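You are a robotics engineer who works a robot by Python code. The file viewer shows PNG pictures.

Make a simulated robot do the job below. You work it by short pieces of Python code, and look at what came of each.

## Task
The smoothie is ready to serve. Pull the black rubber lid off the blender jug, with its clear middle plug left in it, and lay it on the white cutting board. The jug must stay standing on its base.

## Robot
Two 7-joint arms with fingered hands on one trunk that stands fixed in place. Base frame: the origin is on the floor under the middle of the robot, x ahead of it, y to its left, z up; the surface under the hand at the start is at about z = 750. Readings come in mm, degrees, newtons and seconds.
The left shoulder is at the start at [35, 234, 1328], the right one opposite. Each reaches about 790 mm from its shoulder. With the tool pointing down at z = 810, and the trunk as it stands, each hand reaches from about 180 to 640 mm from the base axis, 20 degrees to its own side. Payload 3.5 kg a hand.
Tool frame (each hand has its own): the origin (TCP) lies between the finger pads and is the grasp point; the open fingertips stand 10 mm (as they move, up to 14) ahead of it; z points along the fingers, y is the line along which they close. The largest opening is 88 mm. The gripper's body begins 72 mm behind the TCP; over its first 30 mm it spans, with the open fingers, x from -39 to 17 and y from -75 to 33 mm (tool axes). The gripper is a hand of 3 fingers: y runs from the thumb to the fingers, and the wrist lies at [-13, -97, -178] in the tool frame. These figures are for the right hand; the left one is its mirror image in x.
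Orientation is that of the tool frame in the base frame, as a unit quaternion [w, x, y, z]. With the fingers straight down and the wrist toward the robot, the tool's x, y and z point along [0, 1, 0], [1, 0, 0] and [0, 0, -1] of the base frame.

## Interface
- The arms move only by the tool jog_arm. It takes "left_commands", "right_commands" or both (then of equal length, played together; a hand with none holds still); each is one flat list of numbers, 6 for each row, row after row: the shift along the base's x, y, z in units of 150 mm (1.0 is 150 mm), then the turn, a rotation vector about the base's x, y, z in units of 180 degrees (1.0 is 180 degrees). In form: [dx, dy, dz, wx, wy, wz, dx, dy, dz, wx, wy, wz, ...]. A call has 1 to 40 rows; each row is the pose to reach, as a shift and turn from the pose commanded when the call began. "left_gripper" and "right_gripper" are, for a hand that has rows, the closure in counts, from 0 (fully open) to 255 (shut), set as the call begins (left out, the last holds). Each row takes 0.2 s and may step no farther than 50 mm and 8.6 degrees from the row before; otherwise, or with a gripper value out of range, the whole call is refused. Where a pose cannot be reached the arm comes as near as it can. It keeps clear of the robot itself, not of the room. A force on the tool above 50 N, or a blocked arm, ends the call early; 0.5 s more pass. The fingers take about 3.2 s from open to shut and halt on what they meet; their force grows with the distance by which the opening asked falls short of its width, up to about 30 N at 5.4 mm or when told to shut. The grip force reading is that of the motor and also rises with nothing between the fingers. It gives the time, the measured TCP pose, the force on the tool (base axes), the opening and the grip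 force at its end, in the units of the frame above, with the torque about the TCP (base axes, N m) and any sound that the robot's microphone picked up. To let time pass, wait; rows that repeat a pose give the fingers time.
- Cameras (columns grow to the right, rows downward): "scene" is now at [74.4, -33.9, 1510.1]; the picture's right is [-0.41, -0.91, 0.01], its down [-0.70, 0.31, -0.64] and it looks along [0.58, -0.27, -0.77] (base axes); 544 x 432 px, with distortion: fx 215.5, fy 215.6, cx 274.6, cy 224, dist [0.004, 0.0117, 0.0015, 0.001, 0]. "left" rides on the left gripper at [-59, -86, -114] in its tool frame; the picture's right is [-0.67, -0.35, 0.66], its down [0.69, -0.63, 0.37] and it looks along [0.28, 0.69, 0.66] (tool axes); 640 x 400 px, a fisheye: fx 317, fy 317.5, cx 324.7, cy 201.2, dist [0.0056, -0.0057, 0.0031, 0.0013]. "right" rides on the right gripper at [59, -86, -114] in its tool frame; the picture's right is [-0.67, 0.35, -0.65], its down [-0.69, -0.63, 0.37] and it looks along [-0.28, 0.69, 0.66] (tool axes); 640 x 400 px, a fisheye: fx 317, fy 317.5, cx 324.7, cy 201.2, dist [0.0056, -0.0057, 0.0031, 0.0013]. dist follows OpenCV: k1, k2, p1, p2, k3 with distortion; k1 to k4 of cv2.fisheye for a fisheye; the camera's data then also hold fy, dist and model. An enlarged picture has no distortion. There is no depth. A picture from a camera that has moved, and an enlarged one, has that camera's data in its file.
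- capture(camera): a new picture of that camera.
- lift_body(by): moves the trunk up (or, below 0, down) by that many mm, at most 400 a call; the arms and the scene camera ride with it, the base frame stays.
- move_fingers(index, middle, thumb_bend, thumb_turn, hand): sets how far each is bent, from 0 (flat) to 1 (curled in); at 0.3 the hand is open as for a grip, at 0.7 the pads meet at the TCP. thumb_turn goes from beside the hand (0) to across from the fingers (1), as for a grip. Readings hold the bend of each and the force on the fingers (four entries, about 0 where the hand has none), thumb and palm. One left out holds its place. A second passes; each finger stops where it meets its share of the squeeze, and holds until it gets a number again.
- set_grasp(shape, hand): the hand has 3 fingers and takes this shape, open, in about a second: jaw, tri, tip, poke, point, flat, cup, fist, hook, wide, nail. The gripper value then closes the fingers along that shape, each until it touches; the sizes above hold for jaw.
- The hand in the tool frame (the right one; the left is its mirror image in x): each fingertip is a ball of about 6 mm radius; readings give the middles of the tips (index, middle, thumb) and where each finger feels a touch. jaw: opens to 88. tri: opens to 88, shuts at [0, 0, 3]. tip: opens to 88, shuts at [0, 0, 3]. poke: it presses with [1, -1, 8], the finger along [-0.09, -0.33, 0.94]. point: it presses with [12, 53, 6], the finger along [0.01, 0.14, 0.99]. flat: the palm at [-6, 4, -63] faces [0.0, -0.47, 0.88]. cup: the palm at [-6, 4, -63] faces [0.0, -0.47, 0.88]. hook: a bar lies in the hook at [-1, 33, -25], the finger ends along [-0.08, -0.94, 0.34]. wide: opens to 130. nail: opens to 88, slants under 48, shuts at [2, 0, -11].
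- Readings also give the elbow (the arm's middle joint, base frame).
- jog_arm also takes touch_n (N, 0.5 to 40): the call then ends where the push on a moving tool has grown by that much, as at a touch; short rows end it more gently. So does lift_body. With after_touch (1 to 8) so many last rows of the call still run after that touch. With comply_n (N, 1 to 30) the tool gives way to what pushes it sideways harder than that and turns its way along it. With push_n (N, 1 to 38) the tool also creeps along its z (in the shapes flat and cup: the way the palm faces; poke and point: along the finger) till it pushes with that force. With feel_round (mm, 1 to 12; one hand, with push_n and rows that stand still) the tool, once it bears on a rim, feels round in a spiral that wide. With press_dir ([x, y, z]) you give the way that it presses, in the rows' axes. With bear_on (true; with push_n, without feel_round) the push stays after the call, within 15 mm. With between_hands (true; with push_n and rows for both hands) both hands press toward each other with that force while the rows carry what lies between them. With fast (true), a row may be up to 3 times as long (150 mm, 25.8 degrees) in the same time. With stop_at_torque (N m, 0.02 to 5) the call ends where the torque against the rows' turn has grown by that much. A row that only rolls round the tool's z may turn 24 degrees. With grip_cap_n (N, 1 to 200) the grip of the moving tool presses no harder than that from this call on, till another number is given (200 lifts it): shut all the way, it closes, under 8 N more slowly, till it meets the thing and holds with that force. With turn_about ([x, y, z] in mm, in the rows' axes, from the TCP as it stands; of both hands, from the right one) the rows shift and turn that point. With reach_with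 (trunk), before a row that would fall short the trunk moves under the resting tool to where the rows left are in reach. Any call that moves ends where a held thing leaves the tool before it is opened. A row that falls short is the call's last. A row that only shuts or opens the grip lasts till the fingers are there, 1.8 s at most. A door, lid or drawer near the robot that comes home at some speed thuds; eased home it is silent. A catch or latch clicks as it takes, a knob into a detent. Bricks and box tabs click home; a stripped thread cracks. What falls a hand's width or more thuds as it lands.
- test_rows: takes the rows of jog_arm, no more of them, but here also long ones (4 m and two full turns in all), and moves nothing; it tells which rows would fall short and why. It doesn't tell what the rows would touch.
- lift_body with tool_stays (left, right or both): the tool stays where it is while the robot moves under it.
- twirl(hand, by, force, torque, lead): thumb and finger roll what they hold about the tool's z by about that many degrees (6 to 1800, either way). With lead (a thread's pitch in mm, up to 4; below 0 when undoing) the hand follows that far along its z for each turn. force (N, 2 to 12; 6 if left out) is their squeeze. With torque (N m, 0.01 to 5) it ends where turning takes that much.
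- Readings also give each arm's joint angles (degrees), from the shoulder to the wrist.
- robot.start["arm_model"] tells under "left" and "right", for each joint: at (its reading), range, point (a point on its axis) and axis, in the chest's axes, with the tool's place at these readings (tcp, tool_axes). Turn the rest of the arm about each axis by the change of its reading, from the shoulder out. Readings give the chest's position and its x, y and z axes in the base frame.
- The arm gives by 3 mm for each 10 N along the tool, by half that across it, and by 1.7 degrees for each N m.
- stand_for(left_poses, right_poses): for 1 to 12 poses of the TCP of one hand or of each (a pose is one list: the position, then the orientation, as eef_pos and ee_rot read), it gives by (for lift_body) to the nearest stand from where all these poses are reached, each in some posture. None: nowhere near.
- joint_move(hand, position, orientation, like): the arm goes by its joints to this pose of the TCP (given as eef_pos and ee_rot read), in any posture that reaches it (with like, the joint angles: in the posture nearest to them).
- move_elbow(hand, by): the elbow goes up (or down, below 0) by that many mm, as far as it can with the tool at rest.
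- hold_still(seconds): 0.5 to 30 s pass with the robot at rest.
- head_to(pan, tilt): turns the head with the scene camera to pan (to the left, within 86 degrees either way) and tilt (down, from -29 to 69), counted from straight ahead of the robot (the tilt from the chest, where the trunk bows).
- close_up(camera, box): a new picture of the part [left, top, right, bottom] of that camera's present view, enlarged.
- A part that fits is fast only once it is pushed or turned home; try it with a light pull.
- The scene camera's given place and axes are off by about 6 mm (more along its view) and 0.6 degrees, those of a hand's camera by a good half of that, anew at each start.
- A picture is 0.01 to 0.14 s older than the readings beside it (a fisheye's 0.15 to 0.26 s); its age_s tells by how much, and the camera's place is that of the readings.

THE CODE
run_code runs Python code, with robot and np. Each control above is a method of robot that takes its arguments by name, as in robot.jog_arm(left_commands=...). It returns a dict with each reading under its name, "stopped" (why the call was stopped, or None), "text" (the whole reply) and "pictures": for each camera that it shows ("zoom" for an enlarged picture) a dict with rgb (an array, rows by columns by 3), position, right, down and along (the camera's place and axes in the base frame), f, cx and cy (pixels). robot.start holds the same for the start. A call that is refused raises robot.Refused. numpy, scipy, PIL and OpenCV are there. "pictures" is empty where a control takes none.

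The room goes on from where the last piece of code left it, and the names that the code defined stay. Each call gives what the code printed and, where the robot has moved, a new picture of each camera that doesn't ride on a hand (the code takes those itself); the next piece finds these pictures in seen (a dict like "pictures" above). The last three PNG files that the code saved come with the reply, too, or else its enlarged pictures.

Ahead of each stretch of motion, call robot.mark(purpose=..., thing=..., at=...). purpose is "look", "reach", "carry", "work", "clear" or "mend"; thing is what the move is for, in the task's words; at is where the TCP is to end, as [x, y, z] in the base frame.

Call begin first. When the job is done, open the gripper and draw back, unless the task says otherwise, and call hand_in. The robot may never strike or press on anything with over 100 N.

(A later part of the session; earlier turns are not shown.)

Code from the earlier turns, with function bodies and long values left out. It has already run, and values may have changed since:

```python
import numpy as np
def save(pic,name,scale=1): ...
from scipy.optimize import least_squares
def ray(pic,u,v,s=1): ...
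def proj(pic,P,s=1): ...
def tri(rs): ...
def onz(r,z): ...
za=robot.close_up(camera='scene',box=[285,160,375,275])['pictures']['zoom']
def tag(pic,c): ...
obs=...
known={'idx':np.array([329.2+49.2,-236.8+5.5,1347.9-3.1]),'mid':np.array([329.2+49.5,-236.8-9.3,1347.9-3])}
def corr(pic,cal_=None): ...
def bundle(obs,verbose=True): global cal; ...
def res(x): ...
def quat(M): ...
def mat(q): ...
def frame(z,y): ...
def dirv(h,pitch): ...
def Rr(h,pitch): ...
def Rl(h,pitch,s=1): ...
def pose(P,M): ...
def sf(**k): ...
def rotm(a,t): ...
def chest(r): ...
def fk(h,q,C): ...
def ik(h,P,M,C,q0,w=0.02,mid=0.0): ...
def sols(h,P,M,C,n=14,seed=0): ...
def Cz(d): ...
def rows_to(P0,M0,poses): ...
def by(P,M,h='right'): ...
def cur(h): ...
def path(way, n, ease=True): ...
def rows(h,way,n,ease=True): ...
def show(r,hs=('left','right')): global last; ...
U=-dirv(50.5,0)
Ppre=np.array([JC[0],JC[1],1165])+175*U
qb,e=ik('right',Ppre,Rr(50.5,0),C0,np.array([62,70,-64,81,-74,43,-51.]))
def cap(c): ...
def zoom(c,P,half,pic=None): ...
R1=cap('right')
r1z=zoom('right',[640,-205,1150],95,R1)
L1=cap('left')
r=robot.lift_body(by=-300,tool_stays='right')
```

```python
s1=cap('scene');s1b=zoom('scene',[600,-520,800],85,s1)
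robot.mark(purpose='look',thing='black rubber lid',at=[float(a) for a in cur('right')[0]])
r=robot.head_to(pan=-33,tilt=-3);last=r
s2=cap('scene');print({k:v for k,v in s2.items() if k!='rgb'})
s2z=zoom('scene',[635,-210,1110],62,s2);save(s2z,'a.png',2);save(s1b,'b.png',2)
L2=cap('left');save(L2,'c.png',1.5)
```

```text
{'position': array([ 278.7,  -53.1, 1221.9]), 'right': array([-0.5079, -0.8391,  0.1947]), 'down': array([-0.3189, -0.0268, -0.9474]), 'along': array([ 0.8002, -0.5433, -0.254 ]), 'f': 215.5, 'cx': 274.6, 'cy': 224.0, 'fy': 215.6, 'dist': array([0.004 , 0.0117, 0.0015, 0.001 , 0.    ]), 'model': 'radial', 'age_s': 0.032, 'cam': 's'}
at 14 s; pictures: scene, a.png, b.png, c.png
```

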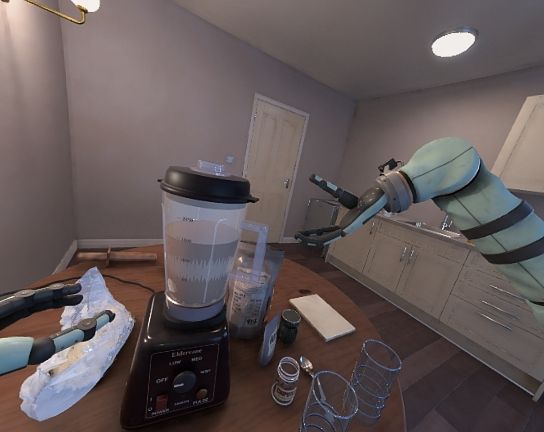

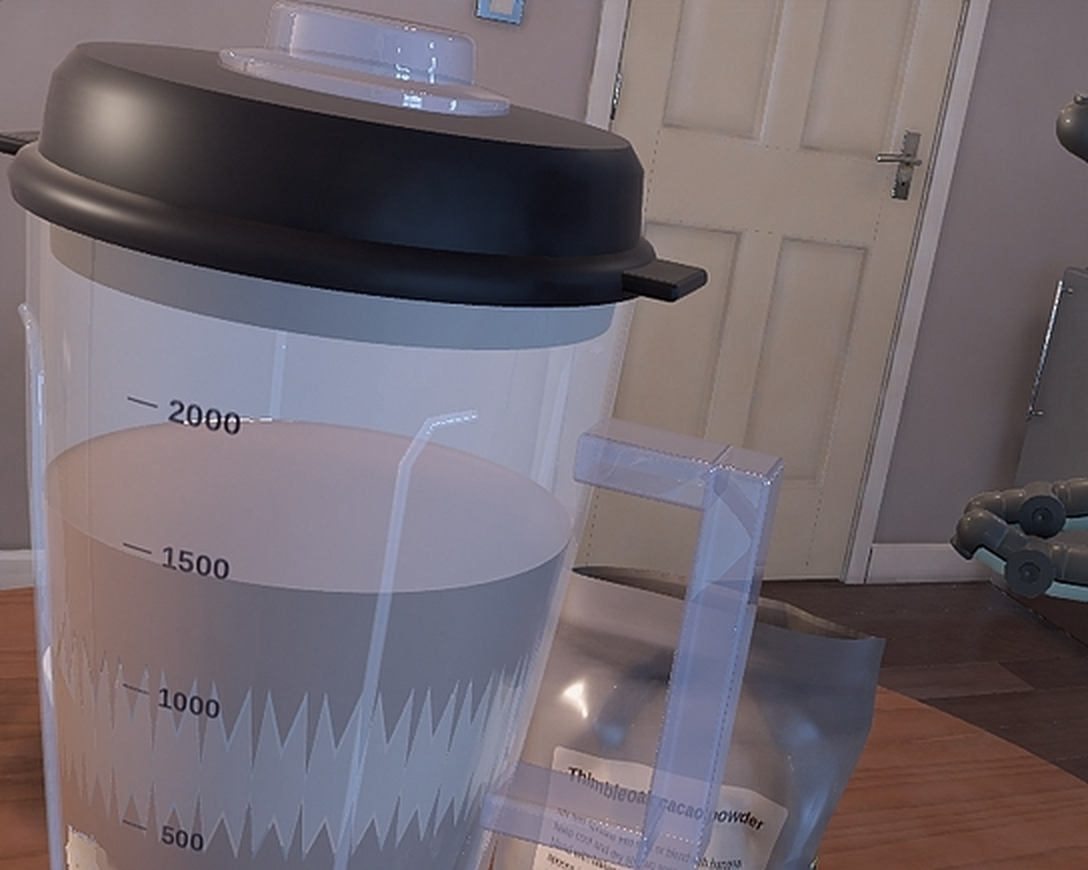

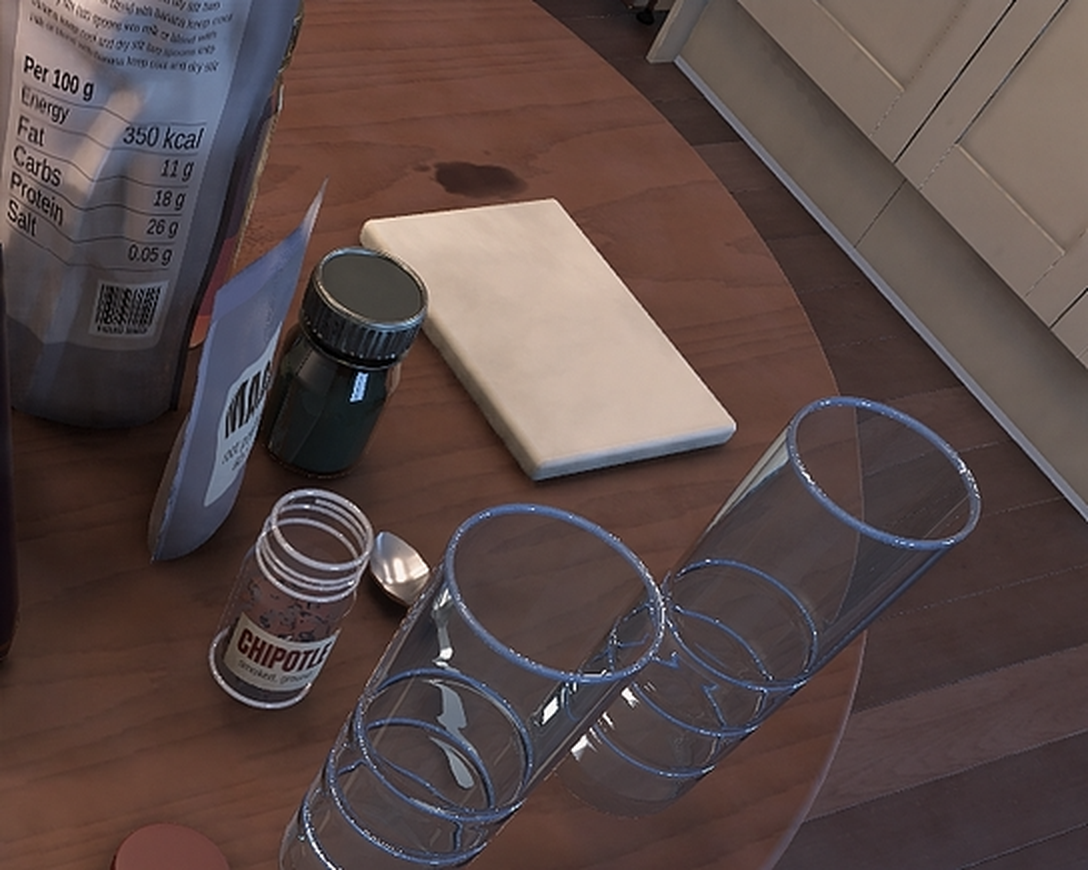

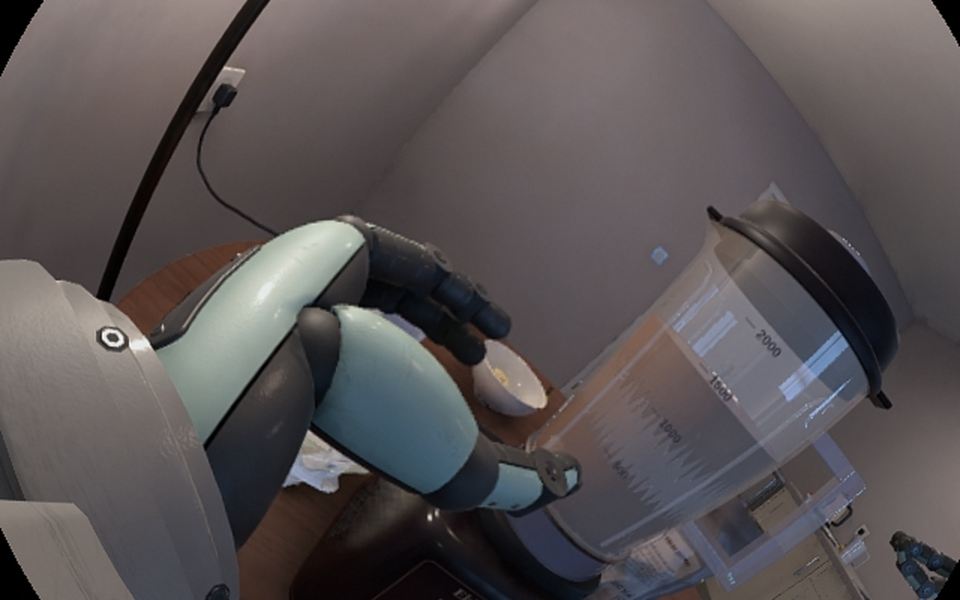

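```python
obs['tabR far']+=[(s2z,706,271),(r1z,722,520)]
obs['tabR near']+=[(s2z,674,283),(r1z,908,682)]
obs['h top far']+=[(s2z,782,459),(r1z,1046,238)]
obs['h top near']+=[(s2z,770,477),(r1z,1160,350)]
obs['h top near in']+=[(s2z,715,466)]
obs['tabR near bot']=[(s2z,672,301),(r1z,929,655)]
obs['2000']+=[(s2z,204,417)]
obs['bNL']+=[(s1b,536,464)];obs['bFL']+=[(s1b,364,221)];obs['bFR']+=[(s1b,555,198)]
obs['bNR']=[(za,698,327),(s1b,736,423)]
obs['jar']+=[(s1b,371,287)];obs['glass1']+=[(s1b,555,592)]
obs['glass2']=[(za,657,466),(s1b,884,473)]
obs['cacaoR']+=[(s2z,885,638)]
obs['maca']+=[(s1b,327,178)]
PT=bundle(obs)
o=least_squares(res,[650,-150,1200,70]);print(o.x)
```

```text
s [-4.81 -2.8   5.83  0.03 -0.45  0.08]
l [-3.64 -0.52 -1.86  0.13 -0.12  0.21]
r [ 0.76 -1.98  4.55  0.19 -0.13  0.05]
tabR far (array([ 631.6, -237.5, 1160.6]), [0.2, 0.8, 0.4, 0.5, 0.4, 0.2, 0.3])
tabR near (array([ 607.1, -217.2, 1161.2]), [0.4, 0.4, 0.5, 0.7, 0.2, 0.5, 0.3])
h top far (array([ 608.3, -257.3, 1117.5]), [0.2, 0.2, 0.5, 0.5, 0.1, 0.2, 0.1])
h top near (array([ 591.6, -243.9, 1118.3]), [0.4, 0.7, 1.0, 0.8, 0.8, 0.2, 0.4])
h bot near (array([ 593. , -243.9, 1002.4]), [0.5, 0.7, 0.4, 0.1])
h top near in (array([ 601.1, -233. , 1117.4]), [0.2, 0.2, 0.1, 0.4])
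bNL (array([ 620.9, -536.2,  762.1]), [0.9, 0.7, 0.2, 0.9])
bFL (array([ 817.6, -538.1,  761.2]), [0.9, 0.7, 0.4])
bFR (array([ 818. , -675.4,  761.3]), [0.5, 0.1, 0.5, 0.7])
jar (array([ 674.7, -429. ,  828.8]), [1.0, 0.4, 0.4, 0.6, 1.1])
cap (array([ 450.4, -238.1,  763.2]), [0.4, 0.4])
glass1 (array([ 430.8, -320.9,  904.2]), [0.1, 0.1, 0.2])
cacaoR (array([ 696. , -370.6, 1022. ]), [0.1, 0.7, 0.1, 0.6, 0.8])
maca (array([ 673.2, -382.4,  875.9]), [1.0, 0.7, 0.4])
MED (array([ 591.7, -148.2,  870.7]), [0.3, 0.1, 0.4, 0.1])
2000 (array([ 618.6, -116.2, 1120.2]), [0.4, 0.1, 0.4, 0.2, 0.2])
cab (array([ 2368.9, -2495.9,   -19.7]), [0.0, 0.0])
tabL near (array([ 723.5,  -80.9, 1160.1]), [0.3, 0.3])
idx (array([ 378.2, -230.8, 1346.1]), [0.1, 0.1])
mid (array([ 378.7, -245.6, 1344.8]), [0.3, 0.3])
tabR near bot (array([ 606.6, -216.7, 1157. ]), [0.0, 0.0])
bNR (array([ 622.6, -675.5,  761.8]), [0.2, 0.2])
glass2 (array([ 448.5, -476.5,  903.6]), [0.2, 0.2])
[ 677.23178787 -159.11438206 1188.42459133   65.99546091]
at 14 s; pictures: none, as the robot has not moved
```

```python
JC=np.array([676.5,-158.5]);HB=np.array([604.8,-245.0,1040])
C=chest(last)
def follow(h,ps,q=None,C_=None,step=1):
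    q=np.array(last[h+'_joint angles']) if q is None else q
    C_=C_ or chest(last)
    for i,(P,M) in enumerate(ps):
        q,e=ik(h,np.array(P,float),M,C_,q)
        pt=fk(h,q,C_)[2]
        if i%step==0 or i==len(ps)-1: print(np.round(P),q.round(0),round(e,1),'elb',pt[3].round(0),'offtable',round(np.hypot(pt[3][0]-850,pt[3][1]+290)-543),'wr',pt[5].round(0))
    return q
for hd in (-42,-50,-58):
    way=[([548,-110,1041],Rl(-57,0)),(HB-55*dirv(hd,0),Rl(hd,0)),(HB+5*dirv(hd,0),Rl(hd,0))]
    print(hd,robot.test_rows(left_commands=rows('left',way,16))['text'])
    follow('left',path([cur('left')]+way,16),step=4)
```

```text
-42 left hand would fall short: row 12, 13, 14, 15, 16 (row 12: the arm would meet the robot's body; short by 5.0 mm and 1.0 degrees; the last pose is in reach with the trunk moved by 50.0 mm; with reach_with the robot looks for a place from which the rows are in reach)
left fingertips at the last pose, as now bent (base frame): [[631.0, -227.0, 1046.0], [630.0, -228.0, 1032.0], [589.0, -273.0, 1041.0]]
[ 549.  -20. 1040.] [  67.   12.  -23.  133.   25. -102.  150.] 0.0 elb [368. 228. 783.] offtable 164 wr [ 373.   79. 1029.]
[ 548.  -91. 1041.] [  72.    4.  -32.  124.   14. -102.  155.] 0.0 elb [374. 178. 798.] offtable 125 wr [ 370.    6. 1028.]
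[ 553. -164. 1040.] [  79.   -7.  -38.  106.    0. -105.  165.] 0.0 elb [366. 110. 824.] offtable 84 wr [ 363.  -93. 1028.]
[ 574. -223. 1040.] [  87.  -17.  -37.   84.  -10. -103.  172.] 0.0 elb [352.  56. 860.] offtable 63 wr [ 377. -176. 1027.]
[ 609. -248. 1040.] [ 93. -20. -32.  70. -15. -93. 172.] 0.0 elb [350.  39. 883.] offtable 56 wr [ 412. -201. 1027.]
-50 every row is in reach
left fingertips at the last pose, as now bent (base frame): [[633.0, -231.0, 1046.0], [632.0, -232.0, 1032.0], [585.0, -270.0, 1041.0]]
[ 549.  -19. 1040.] [  67.   12.  -23.  133.   25. -102.  150.] 0.0 elb [368. 229. 783.] offtable 165 wr [ 373.   80. 1029.]
[ 548.  -83. 1041.] [  71.    5.  -31.  125.   15. -102.  154.] 0.0 elb [374. 183. 796.] offtable 129 wr [ 370.   15. 1028.]
[ 555. -159. 1040.] [  79.   -4.  -37.  109.    4. -101.  162.] 0.0 elb [373. 126. 822.] offtable 90 wr [ 371.  -74. 1028.]
[ 582. -222. 1040.] [ 88. -10. -39.  89.  -2. -97. 169.] 0.0 elb [374.  85. 860.] offtable 63 wr [ 393. -148. 1027.]
[ 608. -249. 1040.] [ 93. -11. -38.  77.  -3. -90. 172.] 0.0 elb [378.  72. 886.] offtable 52 wr [ 419. -175. 1027.]
-58 every row is in reach
left fingertips at the last pose, as now bent (base frame): [[635.0, -236.0, 1046.0], [634.0, -236.0, 1032.0], [582.0, -268.0, 1041.0]]
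[ 549.  -18. 1040.] [  66.   12.  -23.  134.   25. -102.  150.] 0.0 elb [368. 229. 782.] offtable 165 wr [ 373.   81. 1029.]
[ 548.  -76. 1041.] [  71.    6.  -30.  126.   16. -102.  154.] 0.0 elb [373. 188. 794.] offtable 132 wr [ 370.   21. 1029.]
[ 557. -155. 1041.] [ 78.  -1. -36. 111.   8. -97. 159.] 0.0 elb [379. 142. 821.] offtable 96 wr [ 380.  -57. 1028.]
[ 588. -222. 1040.] [ 87.  -5. -38.  92.   3. -88. 164.] 0.0 elb [387. 109. 859.] offtable 68 wr [ 412. -123. 1027.]
[ 607. -249. 1040.] [ 92.  -6. -39.  82.   1. -82. 167.] 0.0 elb [389.  94. 881.] offtable 57 wr [ 431. -150. 1027.]
at 14 s; pictures: scene
```

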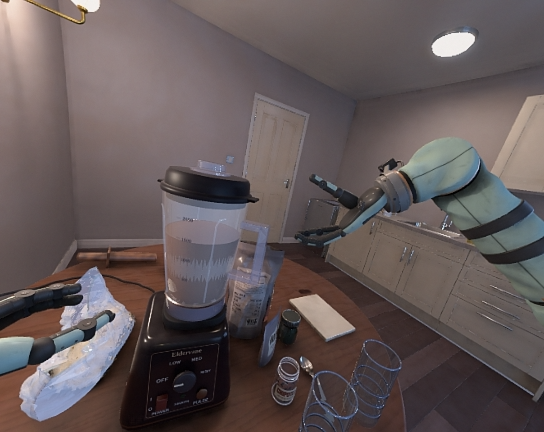

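```python
HD=-52
TAB=np.array([619.3,-227.3,1158.6])  # middle of the tab's outer edge
wl=[([550,-110,1041],Rl(-57,0)),(HB-32*dirv(HD,0),Rl(HD,0))]
wr=[(TAB+22*U,Rr(50.5,0))]
rl=rows('left',wl,17);rr=rows('right',wr,17)
t=robot.test_rows(left_commands=rl,right_commands=rr)['text'];print(t)
if 'every row is in reach' in t:
    robot.mark(purpose='reach',thing='blender jug and its black rubber lid',at=[float(a) for a in wl[-1][0]])
    r=robot.jog_arm(left_commands=rl,right_commands=rr,right_gripper=200);show(r)
    s3z=zoom('scene',[600,-245,1110],62);save(s3z,'a.png',2)
    l3z=zoom('left',[605,-245,1085],130);save(l3z,'b.png',2)
    r3z=zoom('right',TAB+10*U,75);save(r3z,'c.png',2)
```

```text
every row is in reach
left fingertips at the last pose, as now bent (base frame): [[611.0, -203.0, 1046.0], [610.0, -204.0, 1032.0], [561.0, -241.0, 1041.0]]
right fingertips at the last pose, as now bent (base frame): [[610.0, -246.0, 1111.0], [599.0, -236.0, 1110.0], [605.0, -243.0, 1210.0]]
t 18.2 stopped None
left {'eef_pos': [583.8, -218.6, 1039.4], 'ee_rot': [0.635, 0.311, 0.635, -0.309], 'wrist_force': [0.2, 0.2, -0.4], 'ft_torque': [-0.02, -0.03, -0.05], 'width': 47.3, 'grip_force': 0.1, 'shape': 'jaw', 'bend': [0.48, 0.48, 0.49, 1.0], 'finger forces': [0.1, 0.0, 0.0, 0.0, 0.0, 0.0], 'fingertips': [[-4.7, 30.8, 3.7], [8.8, 30.2, 3.2], [-0.3, -30.4, 1.9]], 'joint angles': [89.9, -5.1, -41.3, 91.4, 4.1, -97.7, 172.1], 'elbow': [387.9, 103.2, 868.7]}
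right {'eef_pos': [605.4, -244.9, 1159.9], 'ee_rot': [0.666, -0.665, 0.239, -0.239], 'wrist_force': [-0.2, -0.8, 0.4], 'ft_torque': [-0.01, 0.03, -0.01], 'width': 18.4, 'grip_force': 0.1, 'shape': 'jaw', 'bend': [0.62, 0.61, 0.62, 1.0], 'finger forces': [0.0, 0.0, 0.0, 0.0, 0.0, 0.0], 'fingertips': [[4.9, 14.7, 2.9], [-9.1, 14.9, 3.2], [1.0, -16.2, 3.0]], 'joint angles': [107.2, 89.1, -41.6, 91.4, -87.2, 89.4, -37.0], 'elbow': [283.1, -486.7, 1079.2]}
at 18 s; pictures: scene, a.png, b.png, c.png
```

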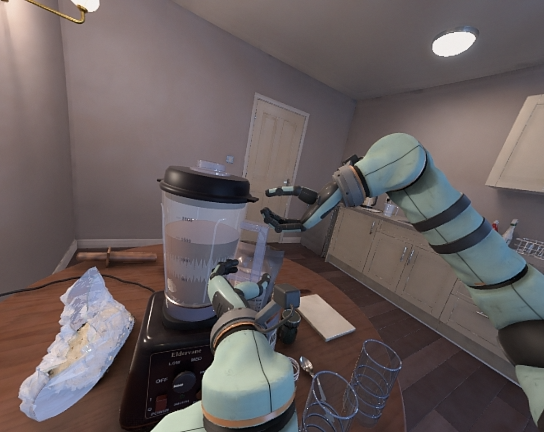

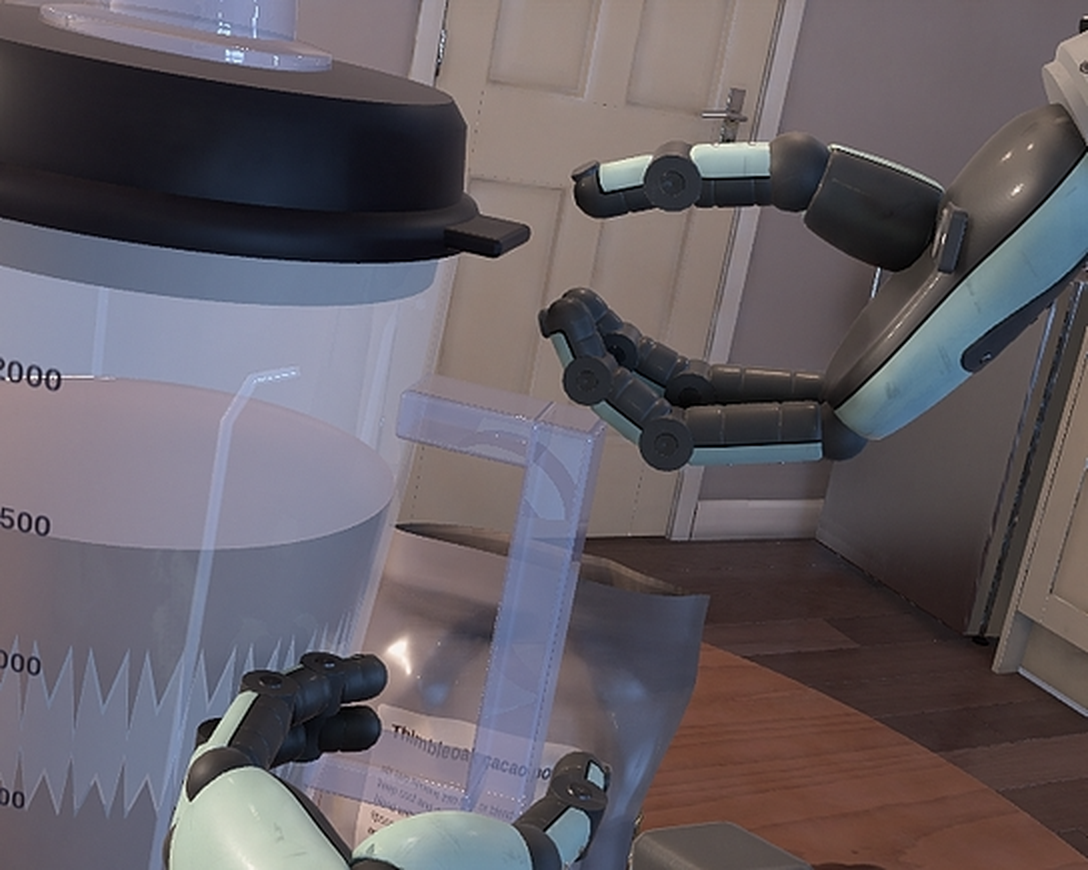

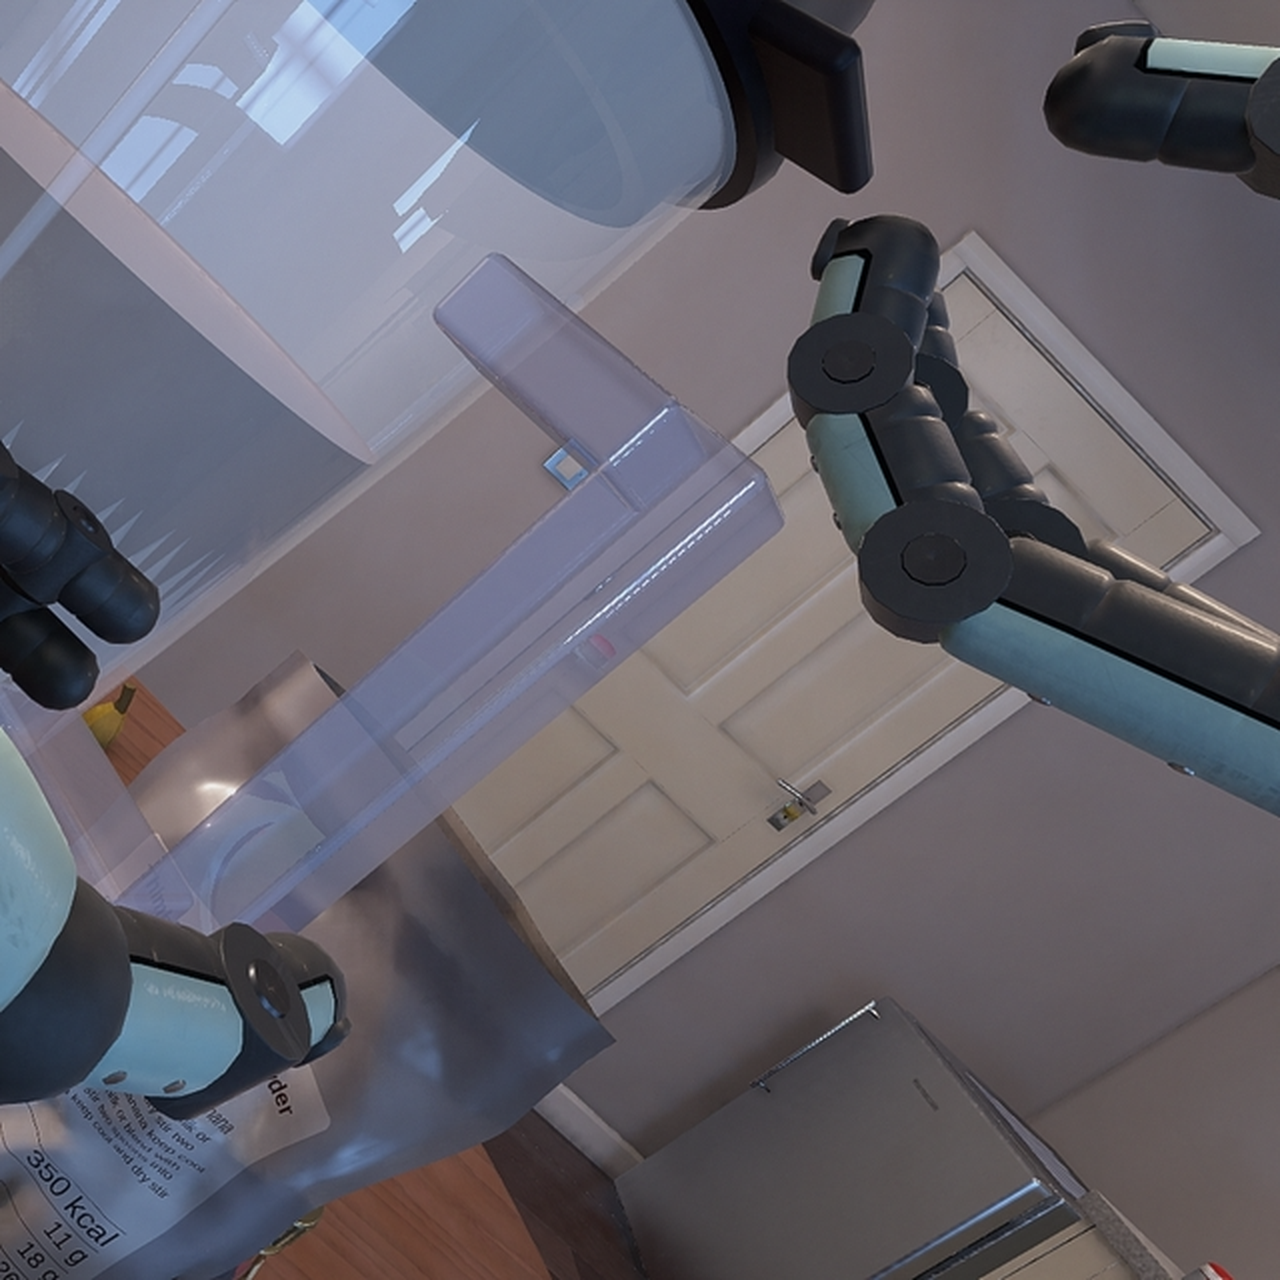

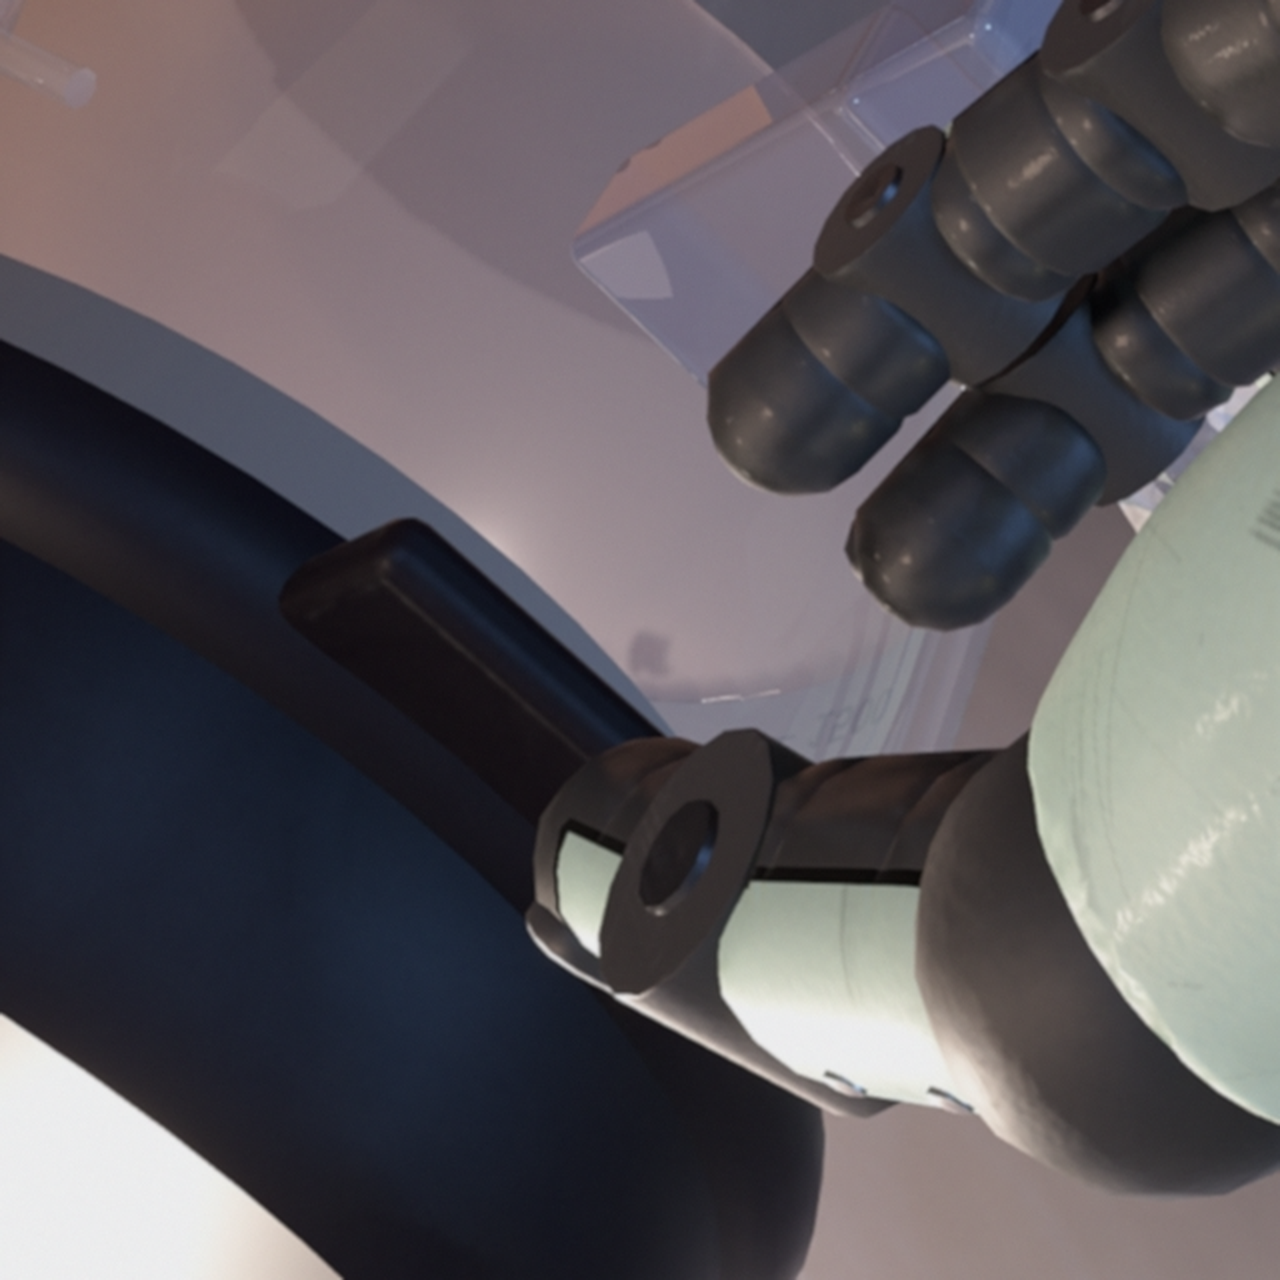

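```python
Pr,Mr=cur('right')
tips=np.array(last['right_fingertips'])@Mr.T+Pr
obs['tabR far']+=[(r3z,385,566),(s3z,529,226)]
obs['tabR near']+=[(s3z,497,238),(l3z,858,42)]
obs['tabR near bot']+=[(s3z,495,257),(l3z,836,74)]
obs['tabR far bot']=[(r3z,415,519),(l3z,853,195),(s3z,527,241)]
obs['h top near']+=[(l3z,757,478)]
obs['h top far']+=[(r3z,978,40)]
obs['DIP']=[(s3z,588,381),(l3z,849,360)]
obs['PIP']=[(s3z,665,444),(l3z,933,559)]
obs['mid3']=[(s3z,567,320),(l3z,888,266),(r3z,946,537)];known['mid3']=tips[1]
obs['th3']=[(s3z,599,194),(l3z,1098,103)];known['th3']=tips[2]
obs['idx3']=[(s3z,582,311),(r3z,800,402)];known['idx3']=tips[0]
PT=bundle(obs)
for n in ('DIP','PIP','mid3','idx3','th3','tabR far','tabR near','tabR near bot','tabR far bot','h top near','h top far'):
    print(n,((PT[n]-Pr)@Mr).round(1))
def onx(pic,u,v,x,P=None,M=None):
    P=Pr if P is None else P;M=Mr if M is None else M
    o,d=ray(corr(pic),u,v,2);o=(o-P)@M;d=d@M
    return (o+d*(x-o[0])/d[0]).round(1)
for n,uv,x in [('PIP bottom',(665,471),-17),('MCP',(840,432),-14),('MCP bottom',(840,460),-14),('thumb IP',(672,182),-5),('thumb MCP',(800,172),5),('thumb nail',(573,176),1),('finger nail',(539,318),-9),('tab root',(445,232),-16)]:
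    print(n,onx(s3z,*uv,x))
print('jug',((np.array([*JC,1158])-Pr)@Mr).round(1))
```

```text
s [-3.96 -3.45  6.16  0.   -0.46  0.12]
l [-3.4  -2.9  -1.07  0.13 -0.05  0.37]
r [ 0.17 -2.32  4.09  0.1  -0.    0.15]
tabR far (array([ 631.2, -238. , 1161.3]), [0.3, 0.9, 0.8, 0.5, 0.3, 0.3, 0.8, 0.6, 0.3])
tabR near (array([ 607. , -217.8, 1161.8]), [0.3, 0.6, 0.6, 0.7, 0.4, 0.3, 0.2, 0.5, 0.1])
h top far (array([ 607.8, -257.6, 1118.3]), [0.2, 0.2, 1.0, 0.5, 0.3, 0.2, 0.6, 1.2])
h top near (array([ 591.8, -244.5, 1118.5]), [0.4, 0.7, 1.1, 0.8, 0.9, 0.4, 0.7, 1.0])
h bot near (array([ 592.9, -244.5, 1003.1]), [0.4, 0.6, 0.3, 0.1])
h top near in (array([ 601.2, -233.6, 1118. ]), [0.4, 0.3, 0.2, 0.6])
bNL (array([ 620.5, -536.9,  762.3]), [0.8, 0.4, 0.4, 1.0])
bFL (array([ 818.2, -540. ,  760.4]), [1.4, 1.1, 0.4])
bFR (array([ 815.8, -674.6,  762.4]), [0.2, 0.2, 0.4, 0.6])
jar (array([ 674.3, -429.8,  828.9]), [1.2, 0.7, 0.5, 0.6, 1.1])
cap (array([ 450.5, -238.6,  763.5]), [0.2, 0.2])
glass1 (array([ 430.5, -321.2,  904.8]), [0.2, 0.1, 0.1])
cacaoR (array([ 695.7, -371.4, 1022.3]), [0.3, 0.7, 0.2, 0.4, 0.5])
maca (array([ 673.3, -383.6,  875.7]), [1.0, 0.5, 0.5])
MED (array([ 591.8, -148.9,  871.3]), [0.5, 0.1, 0.5, 0.1])
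2000 (array([ 618.4, -117. , 1121. ]), [0.6, 0.1, 0.5, 0.1, 0.2])
cab (array([ 2325.8, -2452. ,     3.8]), [2.3, 2.3])
tabL near (array([ 723. ,  -82.1, 1160.7]), [0.5, 0.5])
idx (array([ 376.1, -230. , 1347.6]), [0.2, 0.2])
mid (array([ 376.6, -244.7, 1346.3]), [0.6, 0.6])
tabR near bot (array([ 606.6, -217.9, 1157.7]), [0.3, 0.1, 0.3, 0.7])
bNR (array([ 622. , -675.8,  762. ]), [0.1, 0.1])
glass2 (array([ 448.3, -477. ,  903.6]), [0.3, 0.3])
tabR far bot (array([ 630.5, -238.3, 1157.8]), [0.1, 0.3, 0.3])
DIP (array([ 589.1, -238.9, 1133. ]), [0.1, 0.1])
PIP (array([ 575.2, -255.4, 1122. ]), [0.4, 0.4])
mid3 (array([ 599. , -236.9, 1145. ]), [1.0, 0.8, 0.4])
th3 (array([ 607.6, -243.2, 1175.3]), [0.0, 0.0])
idx3 (array([ 609.6, -245.8, 1145. ]), [0.2, 0.2])
DIP [-16.4  26.9  -5.8]
PIP [-16.6  37.9 -27.5]
mid3 [-9.9 14.9  1.8]
idx3 [ 3.9 14.9  2. ]
th3 [  0.9 -15.5   2.8]
tabR far [15.5 -1.4 21.7]
tabR near [-16.   -1.9  22. ]
tabR near bot [-16.3   2.3  21.6]
tabR far bot [15.2  2.1 21. ]
h top near [-10.8  41.4  -8.3]
h top far [10.  41.6 -8.3]
PIP bottom [-17.   44.5 -28.4]
MCP [-14.   26.  -67.2]
MCP bottom [-14.   32.8 -68.7]
thumb IP [ -5.  -22.6 -14.9]
thumb MCP [  5.  -30.3 -44. ]
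thumb nail [  1.  -18.3  10. ]
finger nail [-9.  16.1 10.2]
tab root [-16.   -0.9  35.1]
jug [-1.000e-01  2.000e+00  1.119e+02]
at 18 s; pictures: none, as the robot has not moved
```

```python
HB=np.array([604.7,-245.6,1037.5])
PL=HB-2*dirv(HD,0)
robot.mark(purpose='reach',thing='blender jug',at=[float(a) for a in PL])
r=robot.jog_arm(left_commands=rows('left',[(PL,Rl(HD,0))],6),left_gripper=135,touch_n=4);show(r,['left'])
if not r['stopped']:
    r=robot.jog_arm(left_commands=[0.]*6,left_gripper=255);show(r,['left']);print(r['text'])
s4z=zoom('scene',[600,-245,1090],68);save(s4z,'a.png',2)
l4z=zoom('left',[605,-245,1045],80);save(l4z,'b.png',1.5)
```

```text
t 19.8 stopped stopped in row 5 (left hand): the force on the tool changed by as much as was asked; the commanded pose now lies on the row's line, as far along as the tool got
Traceback (most recent call last):
  File "code21", line 5, in <module>
    r=robot.jog_arm(left_commands=rows('left',[(PL,Rl(HD,0))],6),left_gripper=135,touch_n=4);show(r,['left'])
                                                                                             ~~~~^^^^^^^^^^^^
  File "code12", line 22, in show
    print(h,{k[len(h)+1:]:(np.round(v,3).tolist() if not isinstance(v,(str,dict)) else v) for k,v in r.items() if k.startswith(h+'_')})
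                           ~~~~~~~~^^^^^
ValueError: setting an array element with a sequence. The requested array has an inhomogeneous shape after 1 dimensions. The detected shape was (3,) + inhomogeneous part.
at 20 s; pictures: scene
```

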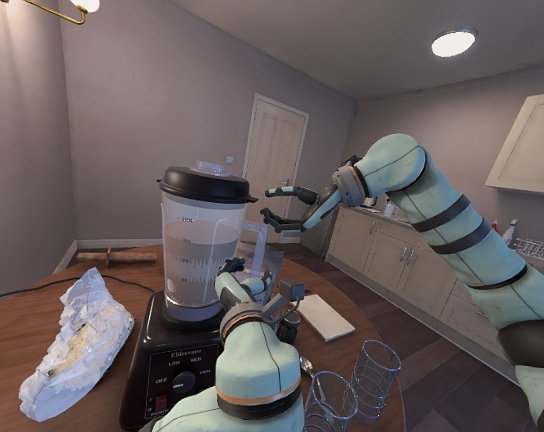

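```python
def show(r,hs=('left','right')):
    global last
    last=r
    print('t',r['time'],'stopped',r['stopped'])
    for l in r['text'].split('\n'):
        if any(l.startswith(h) for h in hs) or not l.startswith(('left','right','time','chest','trunk','head','stopped')): print('  ',l)
show(r,['left'])
s4z=zoom('scene',[600,-245,1060],68);save(s4z,'a.png',2)
l4z=zoom('left',[605,-245,1045],110);save(l4z,'b.png',2)
r4z=zoom('right',[605,-245,1035],60);save(r4z,'c.png',1.5)
```

```text
t 19.8 stopped stopped in row 5 (left hand): the force on the tool changed by as much as was asked; the commanded pose now lies on the row's line, as far along as the tool got
   left_eef_pos: [593.5, -233.7, 1038.7]
   left_ee_rot: [0.636, 0.311, 0.636, -0.308]
   left_wrist_force: [-1.3, -0.6, -0.6]
   left_ft_torque: [-0.01, 0.02, 0.03]
   left_width: 41.2
   left_grip_force: 0.2
   left_shape: jaw
   left_bend: [0.51, 0.52, 0.5, 1.0]
   left_finger forces: [0.1, 1.1, 0.0, 0.1, 0.0, 0.1]
   left_fingertips: [[-4.8, 26.4, 3.5], [9.2, 26.2, 3.0], [-0.6, -27.3, 1.3]]
   left_touch: [-, [8.9, 51.8, -27.0], -]
   left_joint angles: [91.7, -6.5, -41.0, 86.2, 2.5, -94.5, 172.6]
   left_elbow: [385.3, 92.4, 880.4]
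   left joints allow a turn about the tool's z of: [250.0, -10.0]
at 20 s; pictures: a.png, b.png, c.png
```

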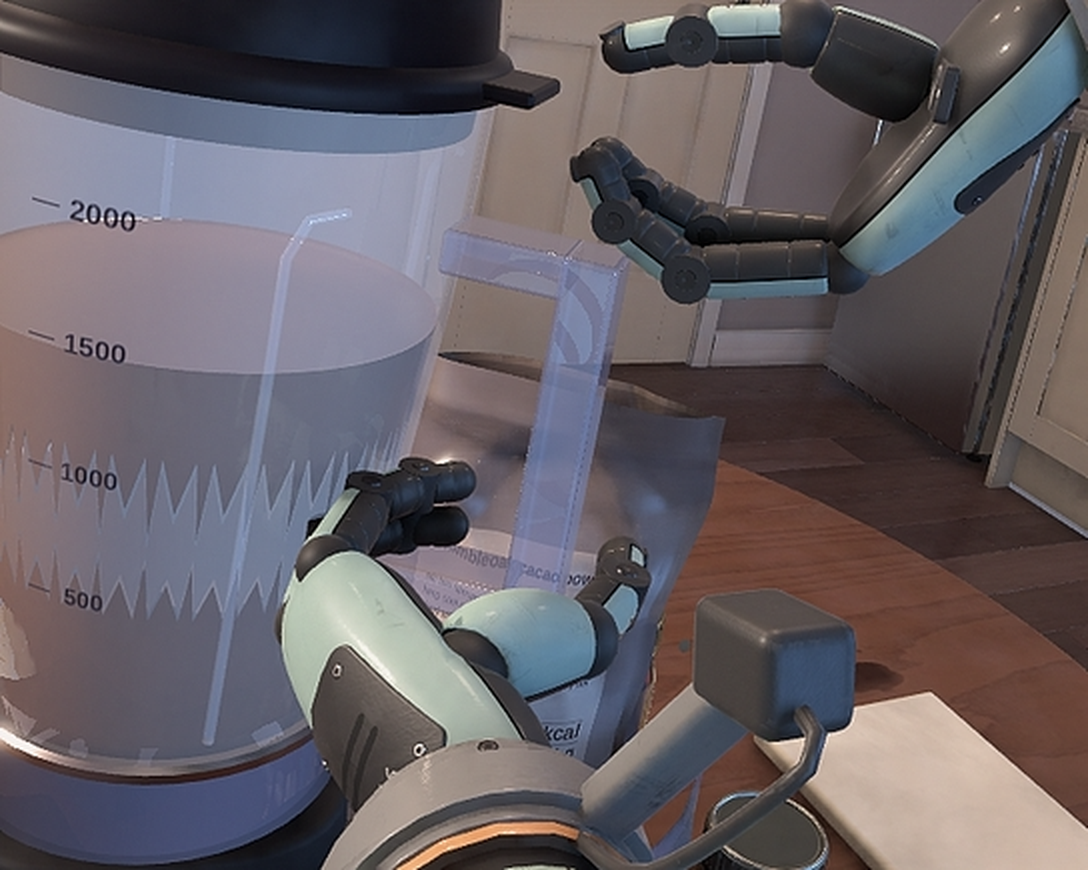

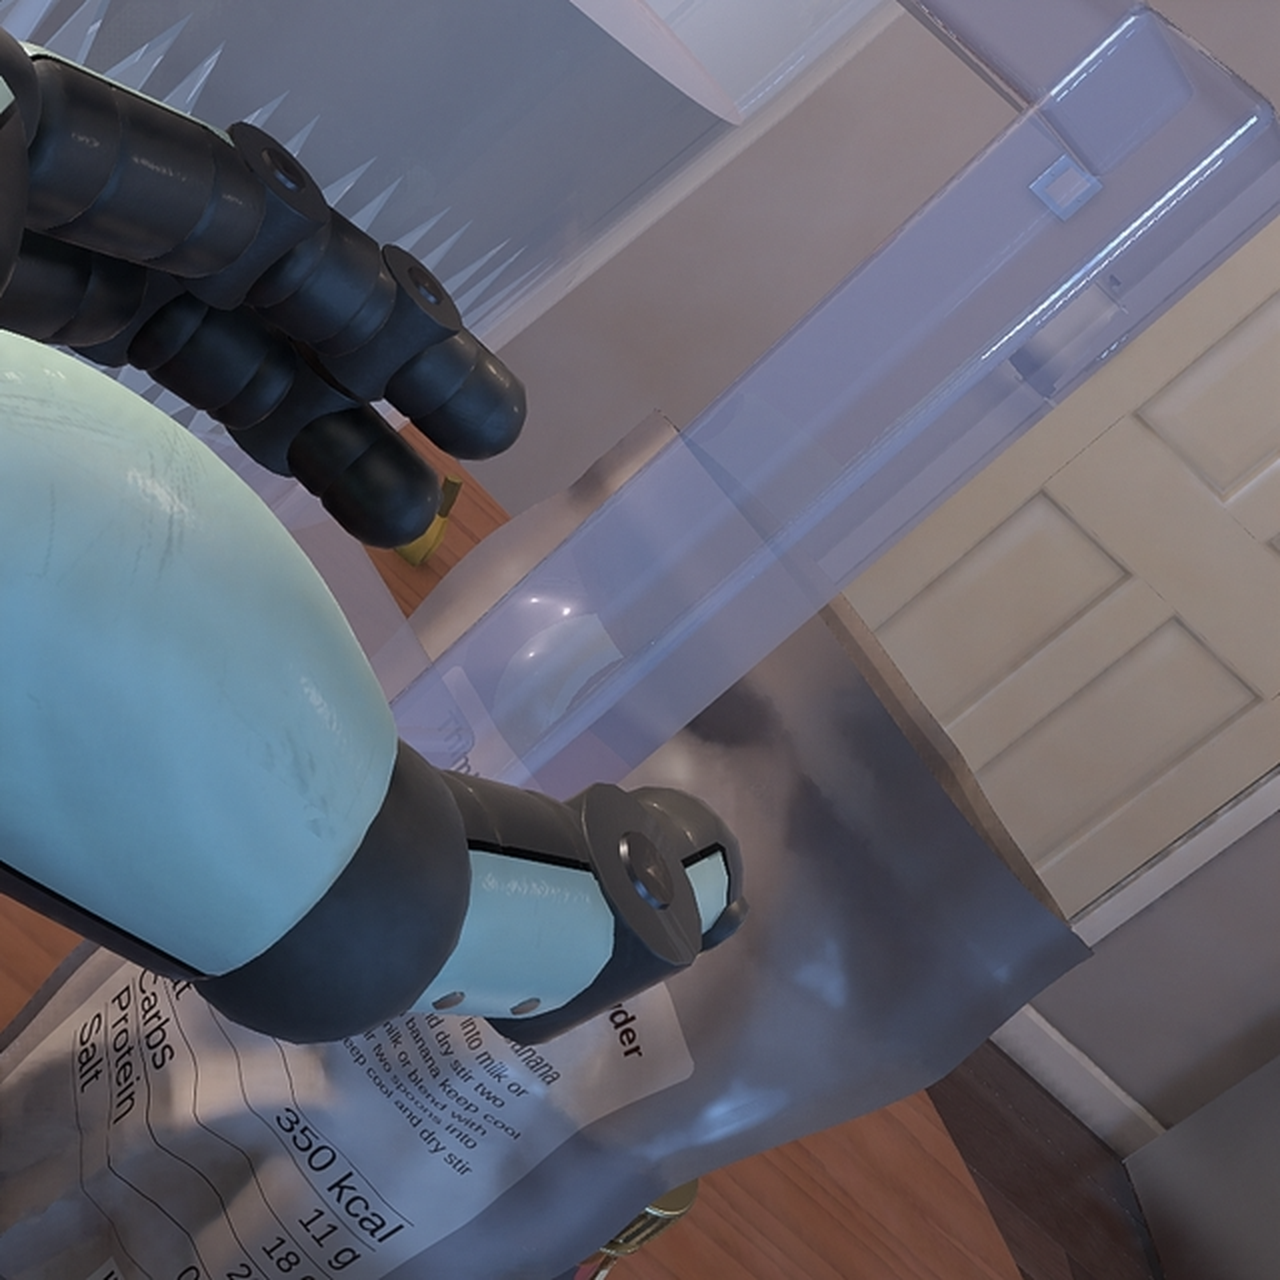

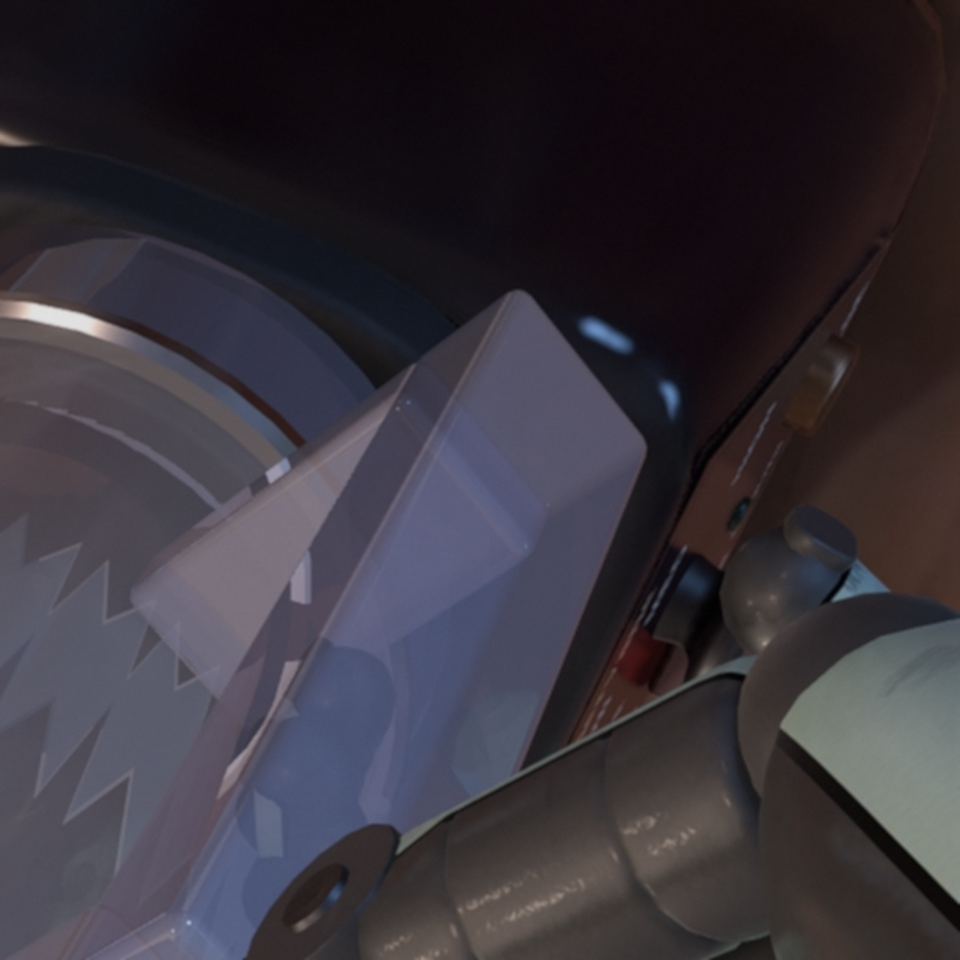

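```python
PL=HB-2*dirv(HD,0)+1.0*U
robot.mark(purpose='reach',thing='blender jug',at=[float(a) for a in PL])
P0,M0=cur('left')
r=robot.jog_arm(left_commands=rows('left',[((P0+PL)/2+2*U,Rl(HD,0)),(PL,Rl(HD,0))],6),left_gripper=178,touch_n=5);show(r,['left'])
if not r['stopped']:
    r=robot.jog_arm(left_commands=[0.]*6,left_gripper=255);show(r,['left'])
s4z=zoom('scene',[600,-245,1090],68);save(s4z,'a.png',2)
l4z=zoom('left',[605,-245,1045],80);save(l4z,'b.png',1.5)
```

```text
t 21.5 stopped None
   left_eef_pos: [602.5, -244.5, 1038.6]
   left_ee_rot: [0.638, 0.307, 0.634, -0.31]
   left_wrist_force: [-2.0, -1.9, -1.2]
   left_ft_torque: [-0.03, 0.01, 0.06]
   left_width: 25.6
   left_grip_force: 0.0
   left_shape: jaw
   left_bend: [0.58, 0.59, 0.58, 1.0]
   left_finger forces: [0.1, 2.4, 0.0, 0.1, 0.0, 0.1]
   left_fingertips: [[-4.9, 18.8, 3.1], [9.1, 18.0, 3.0], [-0.3, -21.1, 3.5]]
   left_touch: [-, [8.8, 46.6, -28.0], -]
   left_joint angles: [93.2, -7.6, -40.8, 81.6, 0.7, -91.2, 173.5]
   left_elbow: [384.0, 89.1, 885.0]
   left joints allow a turn about the tool's z of: [240.0, 0.0]
t 22.9 stopped None
   left_eef_pos: [604.1, -243.6, 1037.5]
   left_ee_rot: [0.638, 0.307, 0.634, -0.31]
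   left_wrist_force: [1.0, 0.0, 1.2]
   left_mean force: [0.16, -0.27, -0.05]
   left_ft_torque: [-0.01, 0.0, 0.1]
   left_width: 9.8
   left_grip_force: 29.9
   left_shape: jaw
   left_bend: [0.66, 0.65, 0.65, 1.0]
   left_finger forces: [19.8, 9.5, 0.1, 0.0, 29.0, 0.1]
   left_fingertips: [[-3.4, 10.7, 2.2], [9.3, 11.1, 2.7], [-0.1, -12.1, 2.1]]
   left_touch: [[-4.0, 8.0, 2.2], [10.0, 7.2, 3.7], [0.0, -8.4, 2.1]]
   left_joint angles: [93.3, -7.6, -40.8, 81.5, 0.6, -91.2, 173.5]
   left_elbow: [383.9, 85.8, 885.2]
   left joints allow a turn about the tool's z of: [240.0, 0.0]
at 23 s; pictures: scene, a.png, b.png
```

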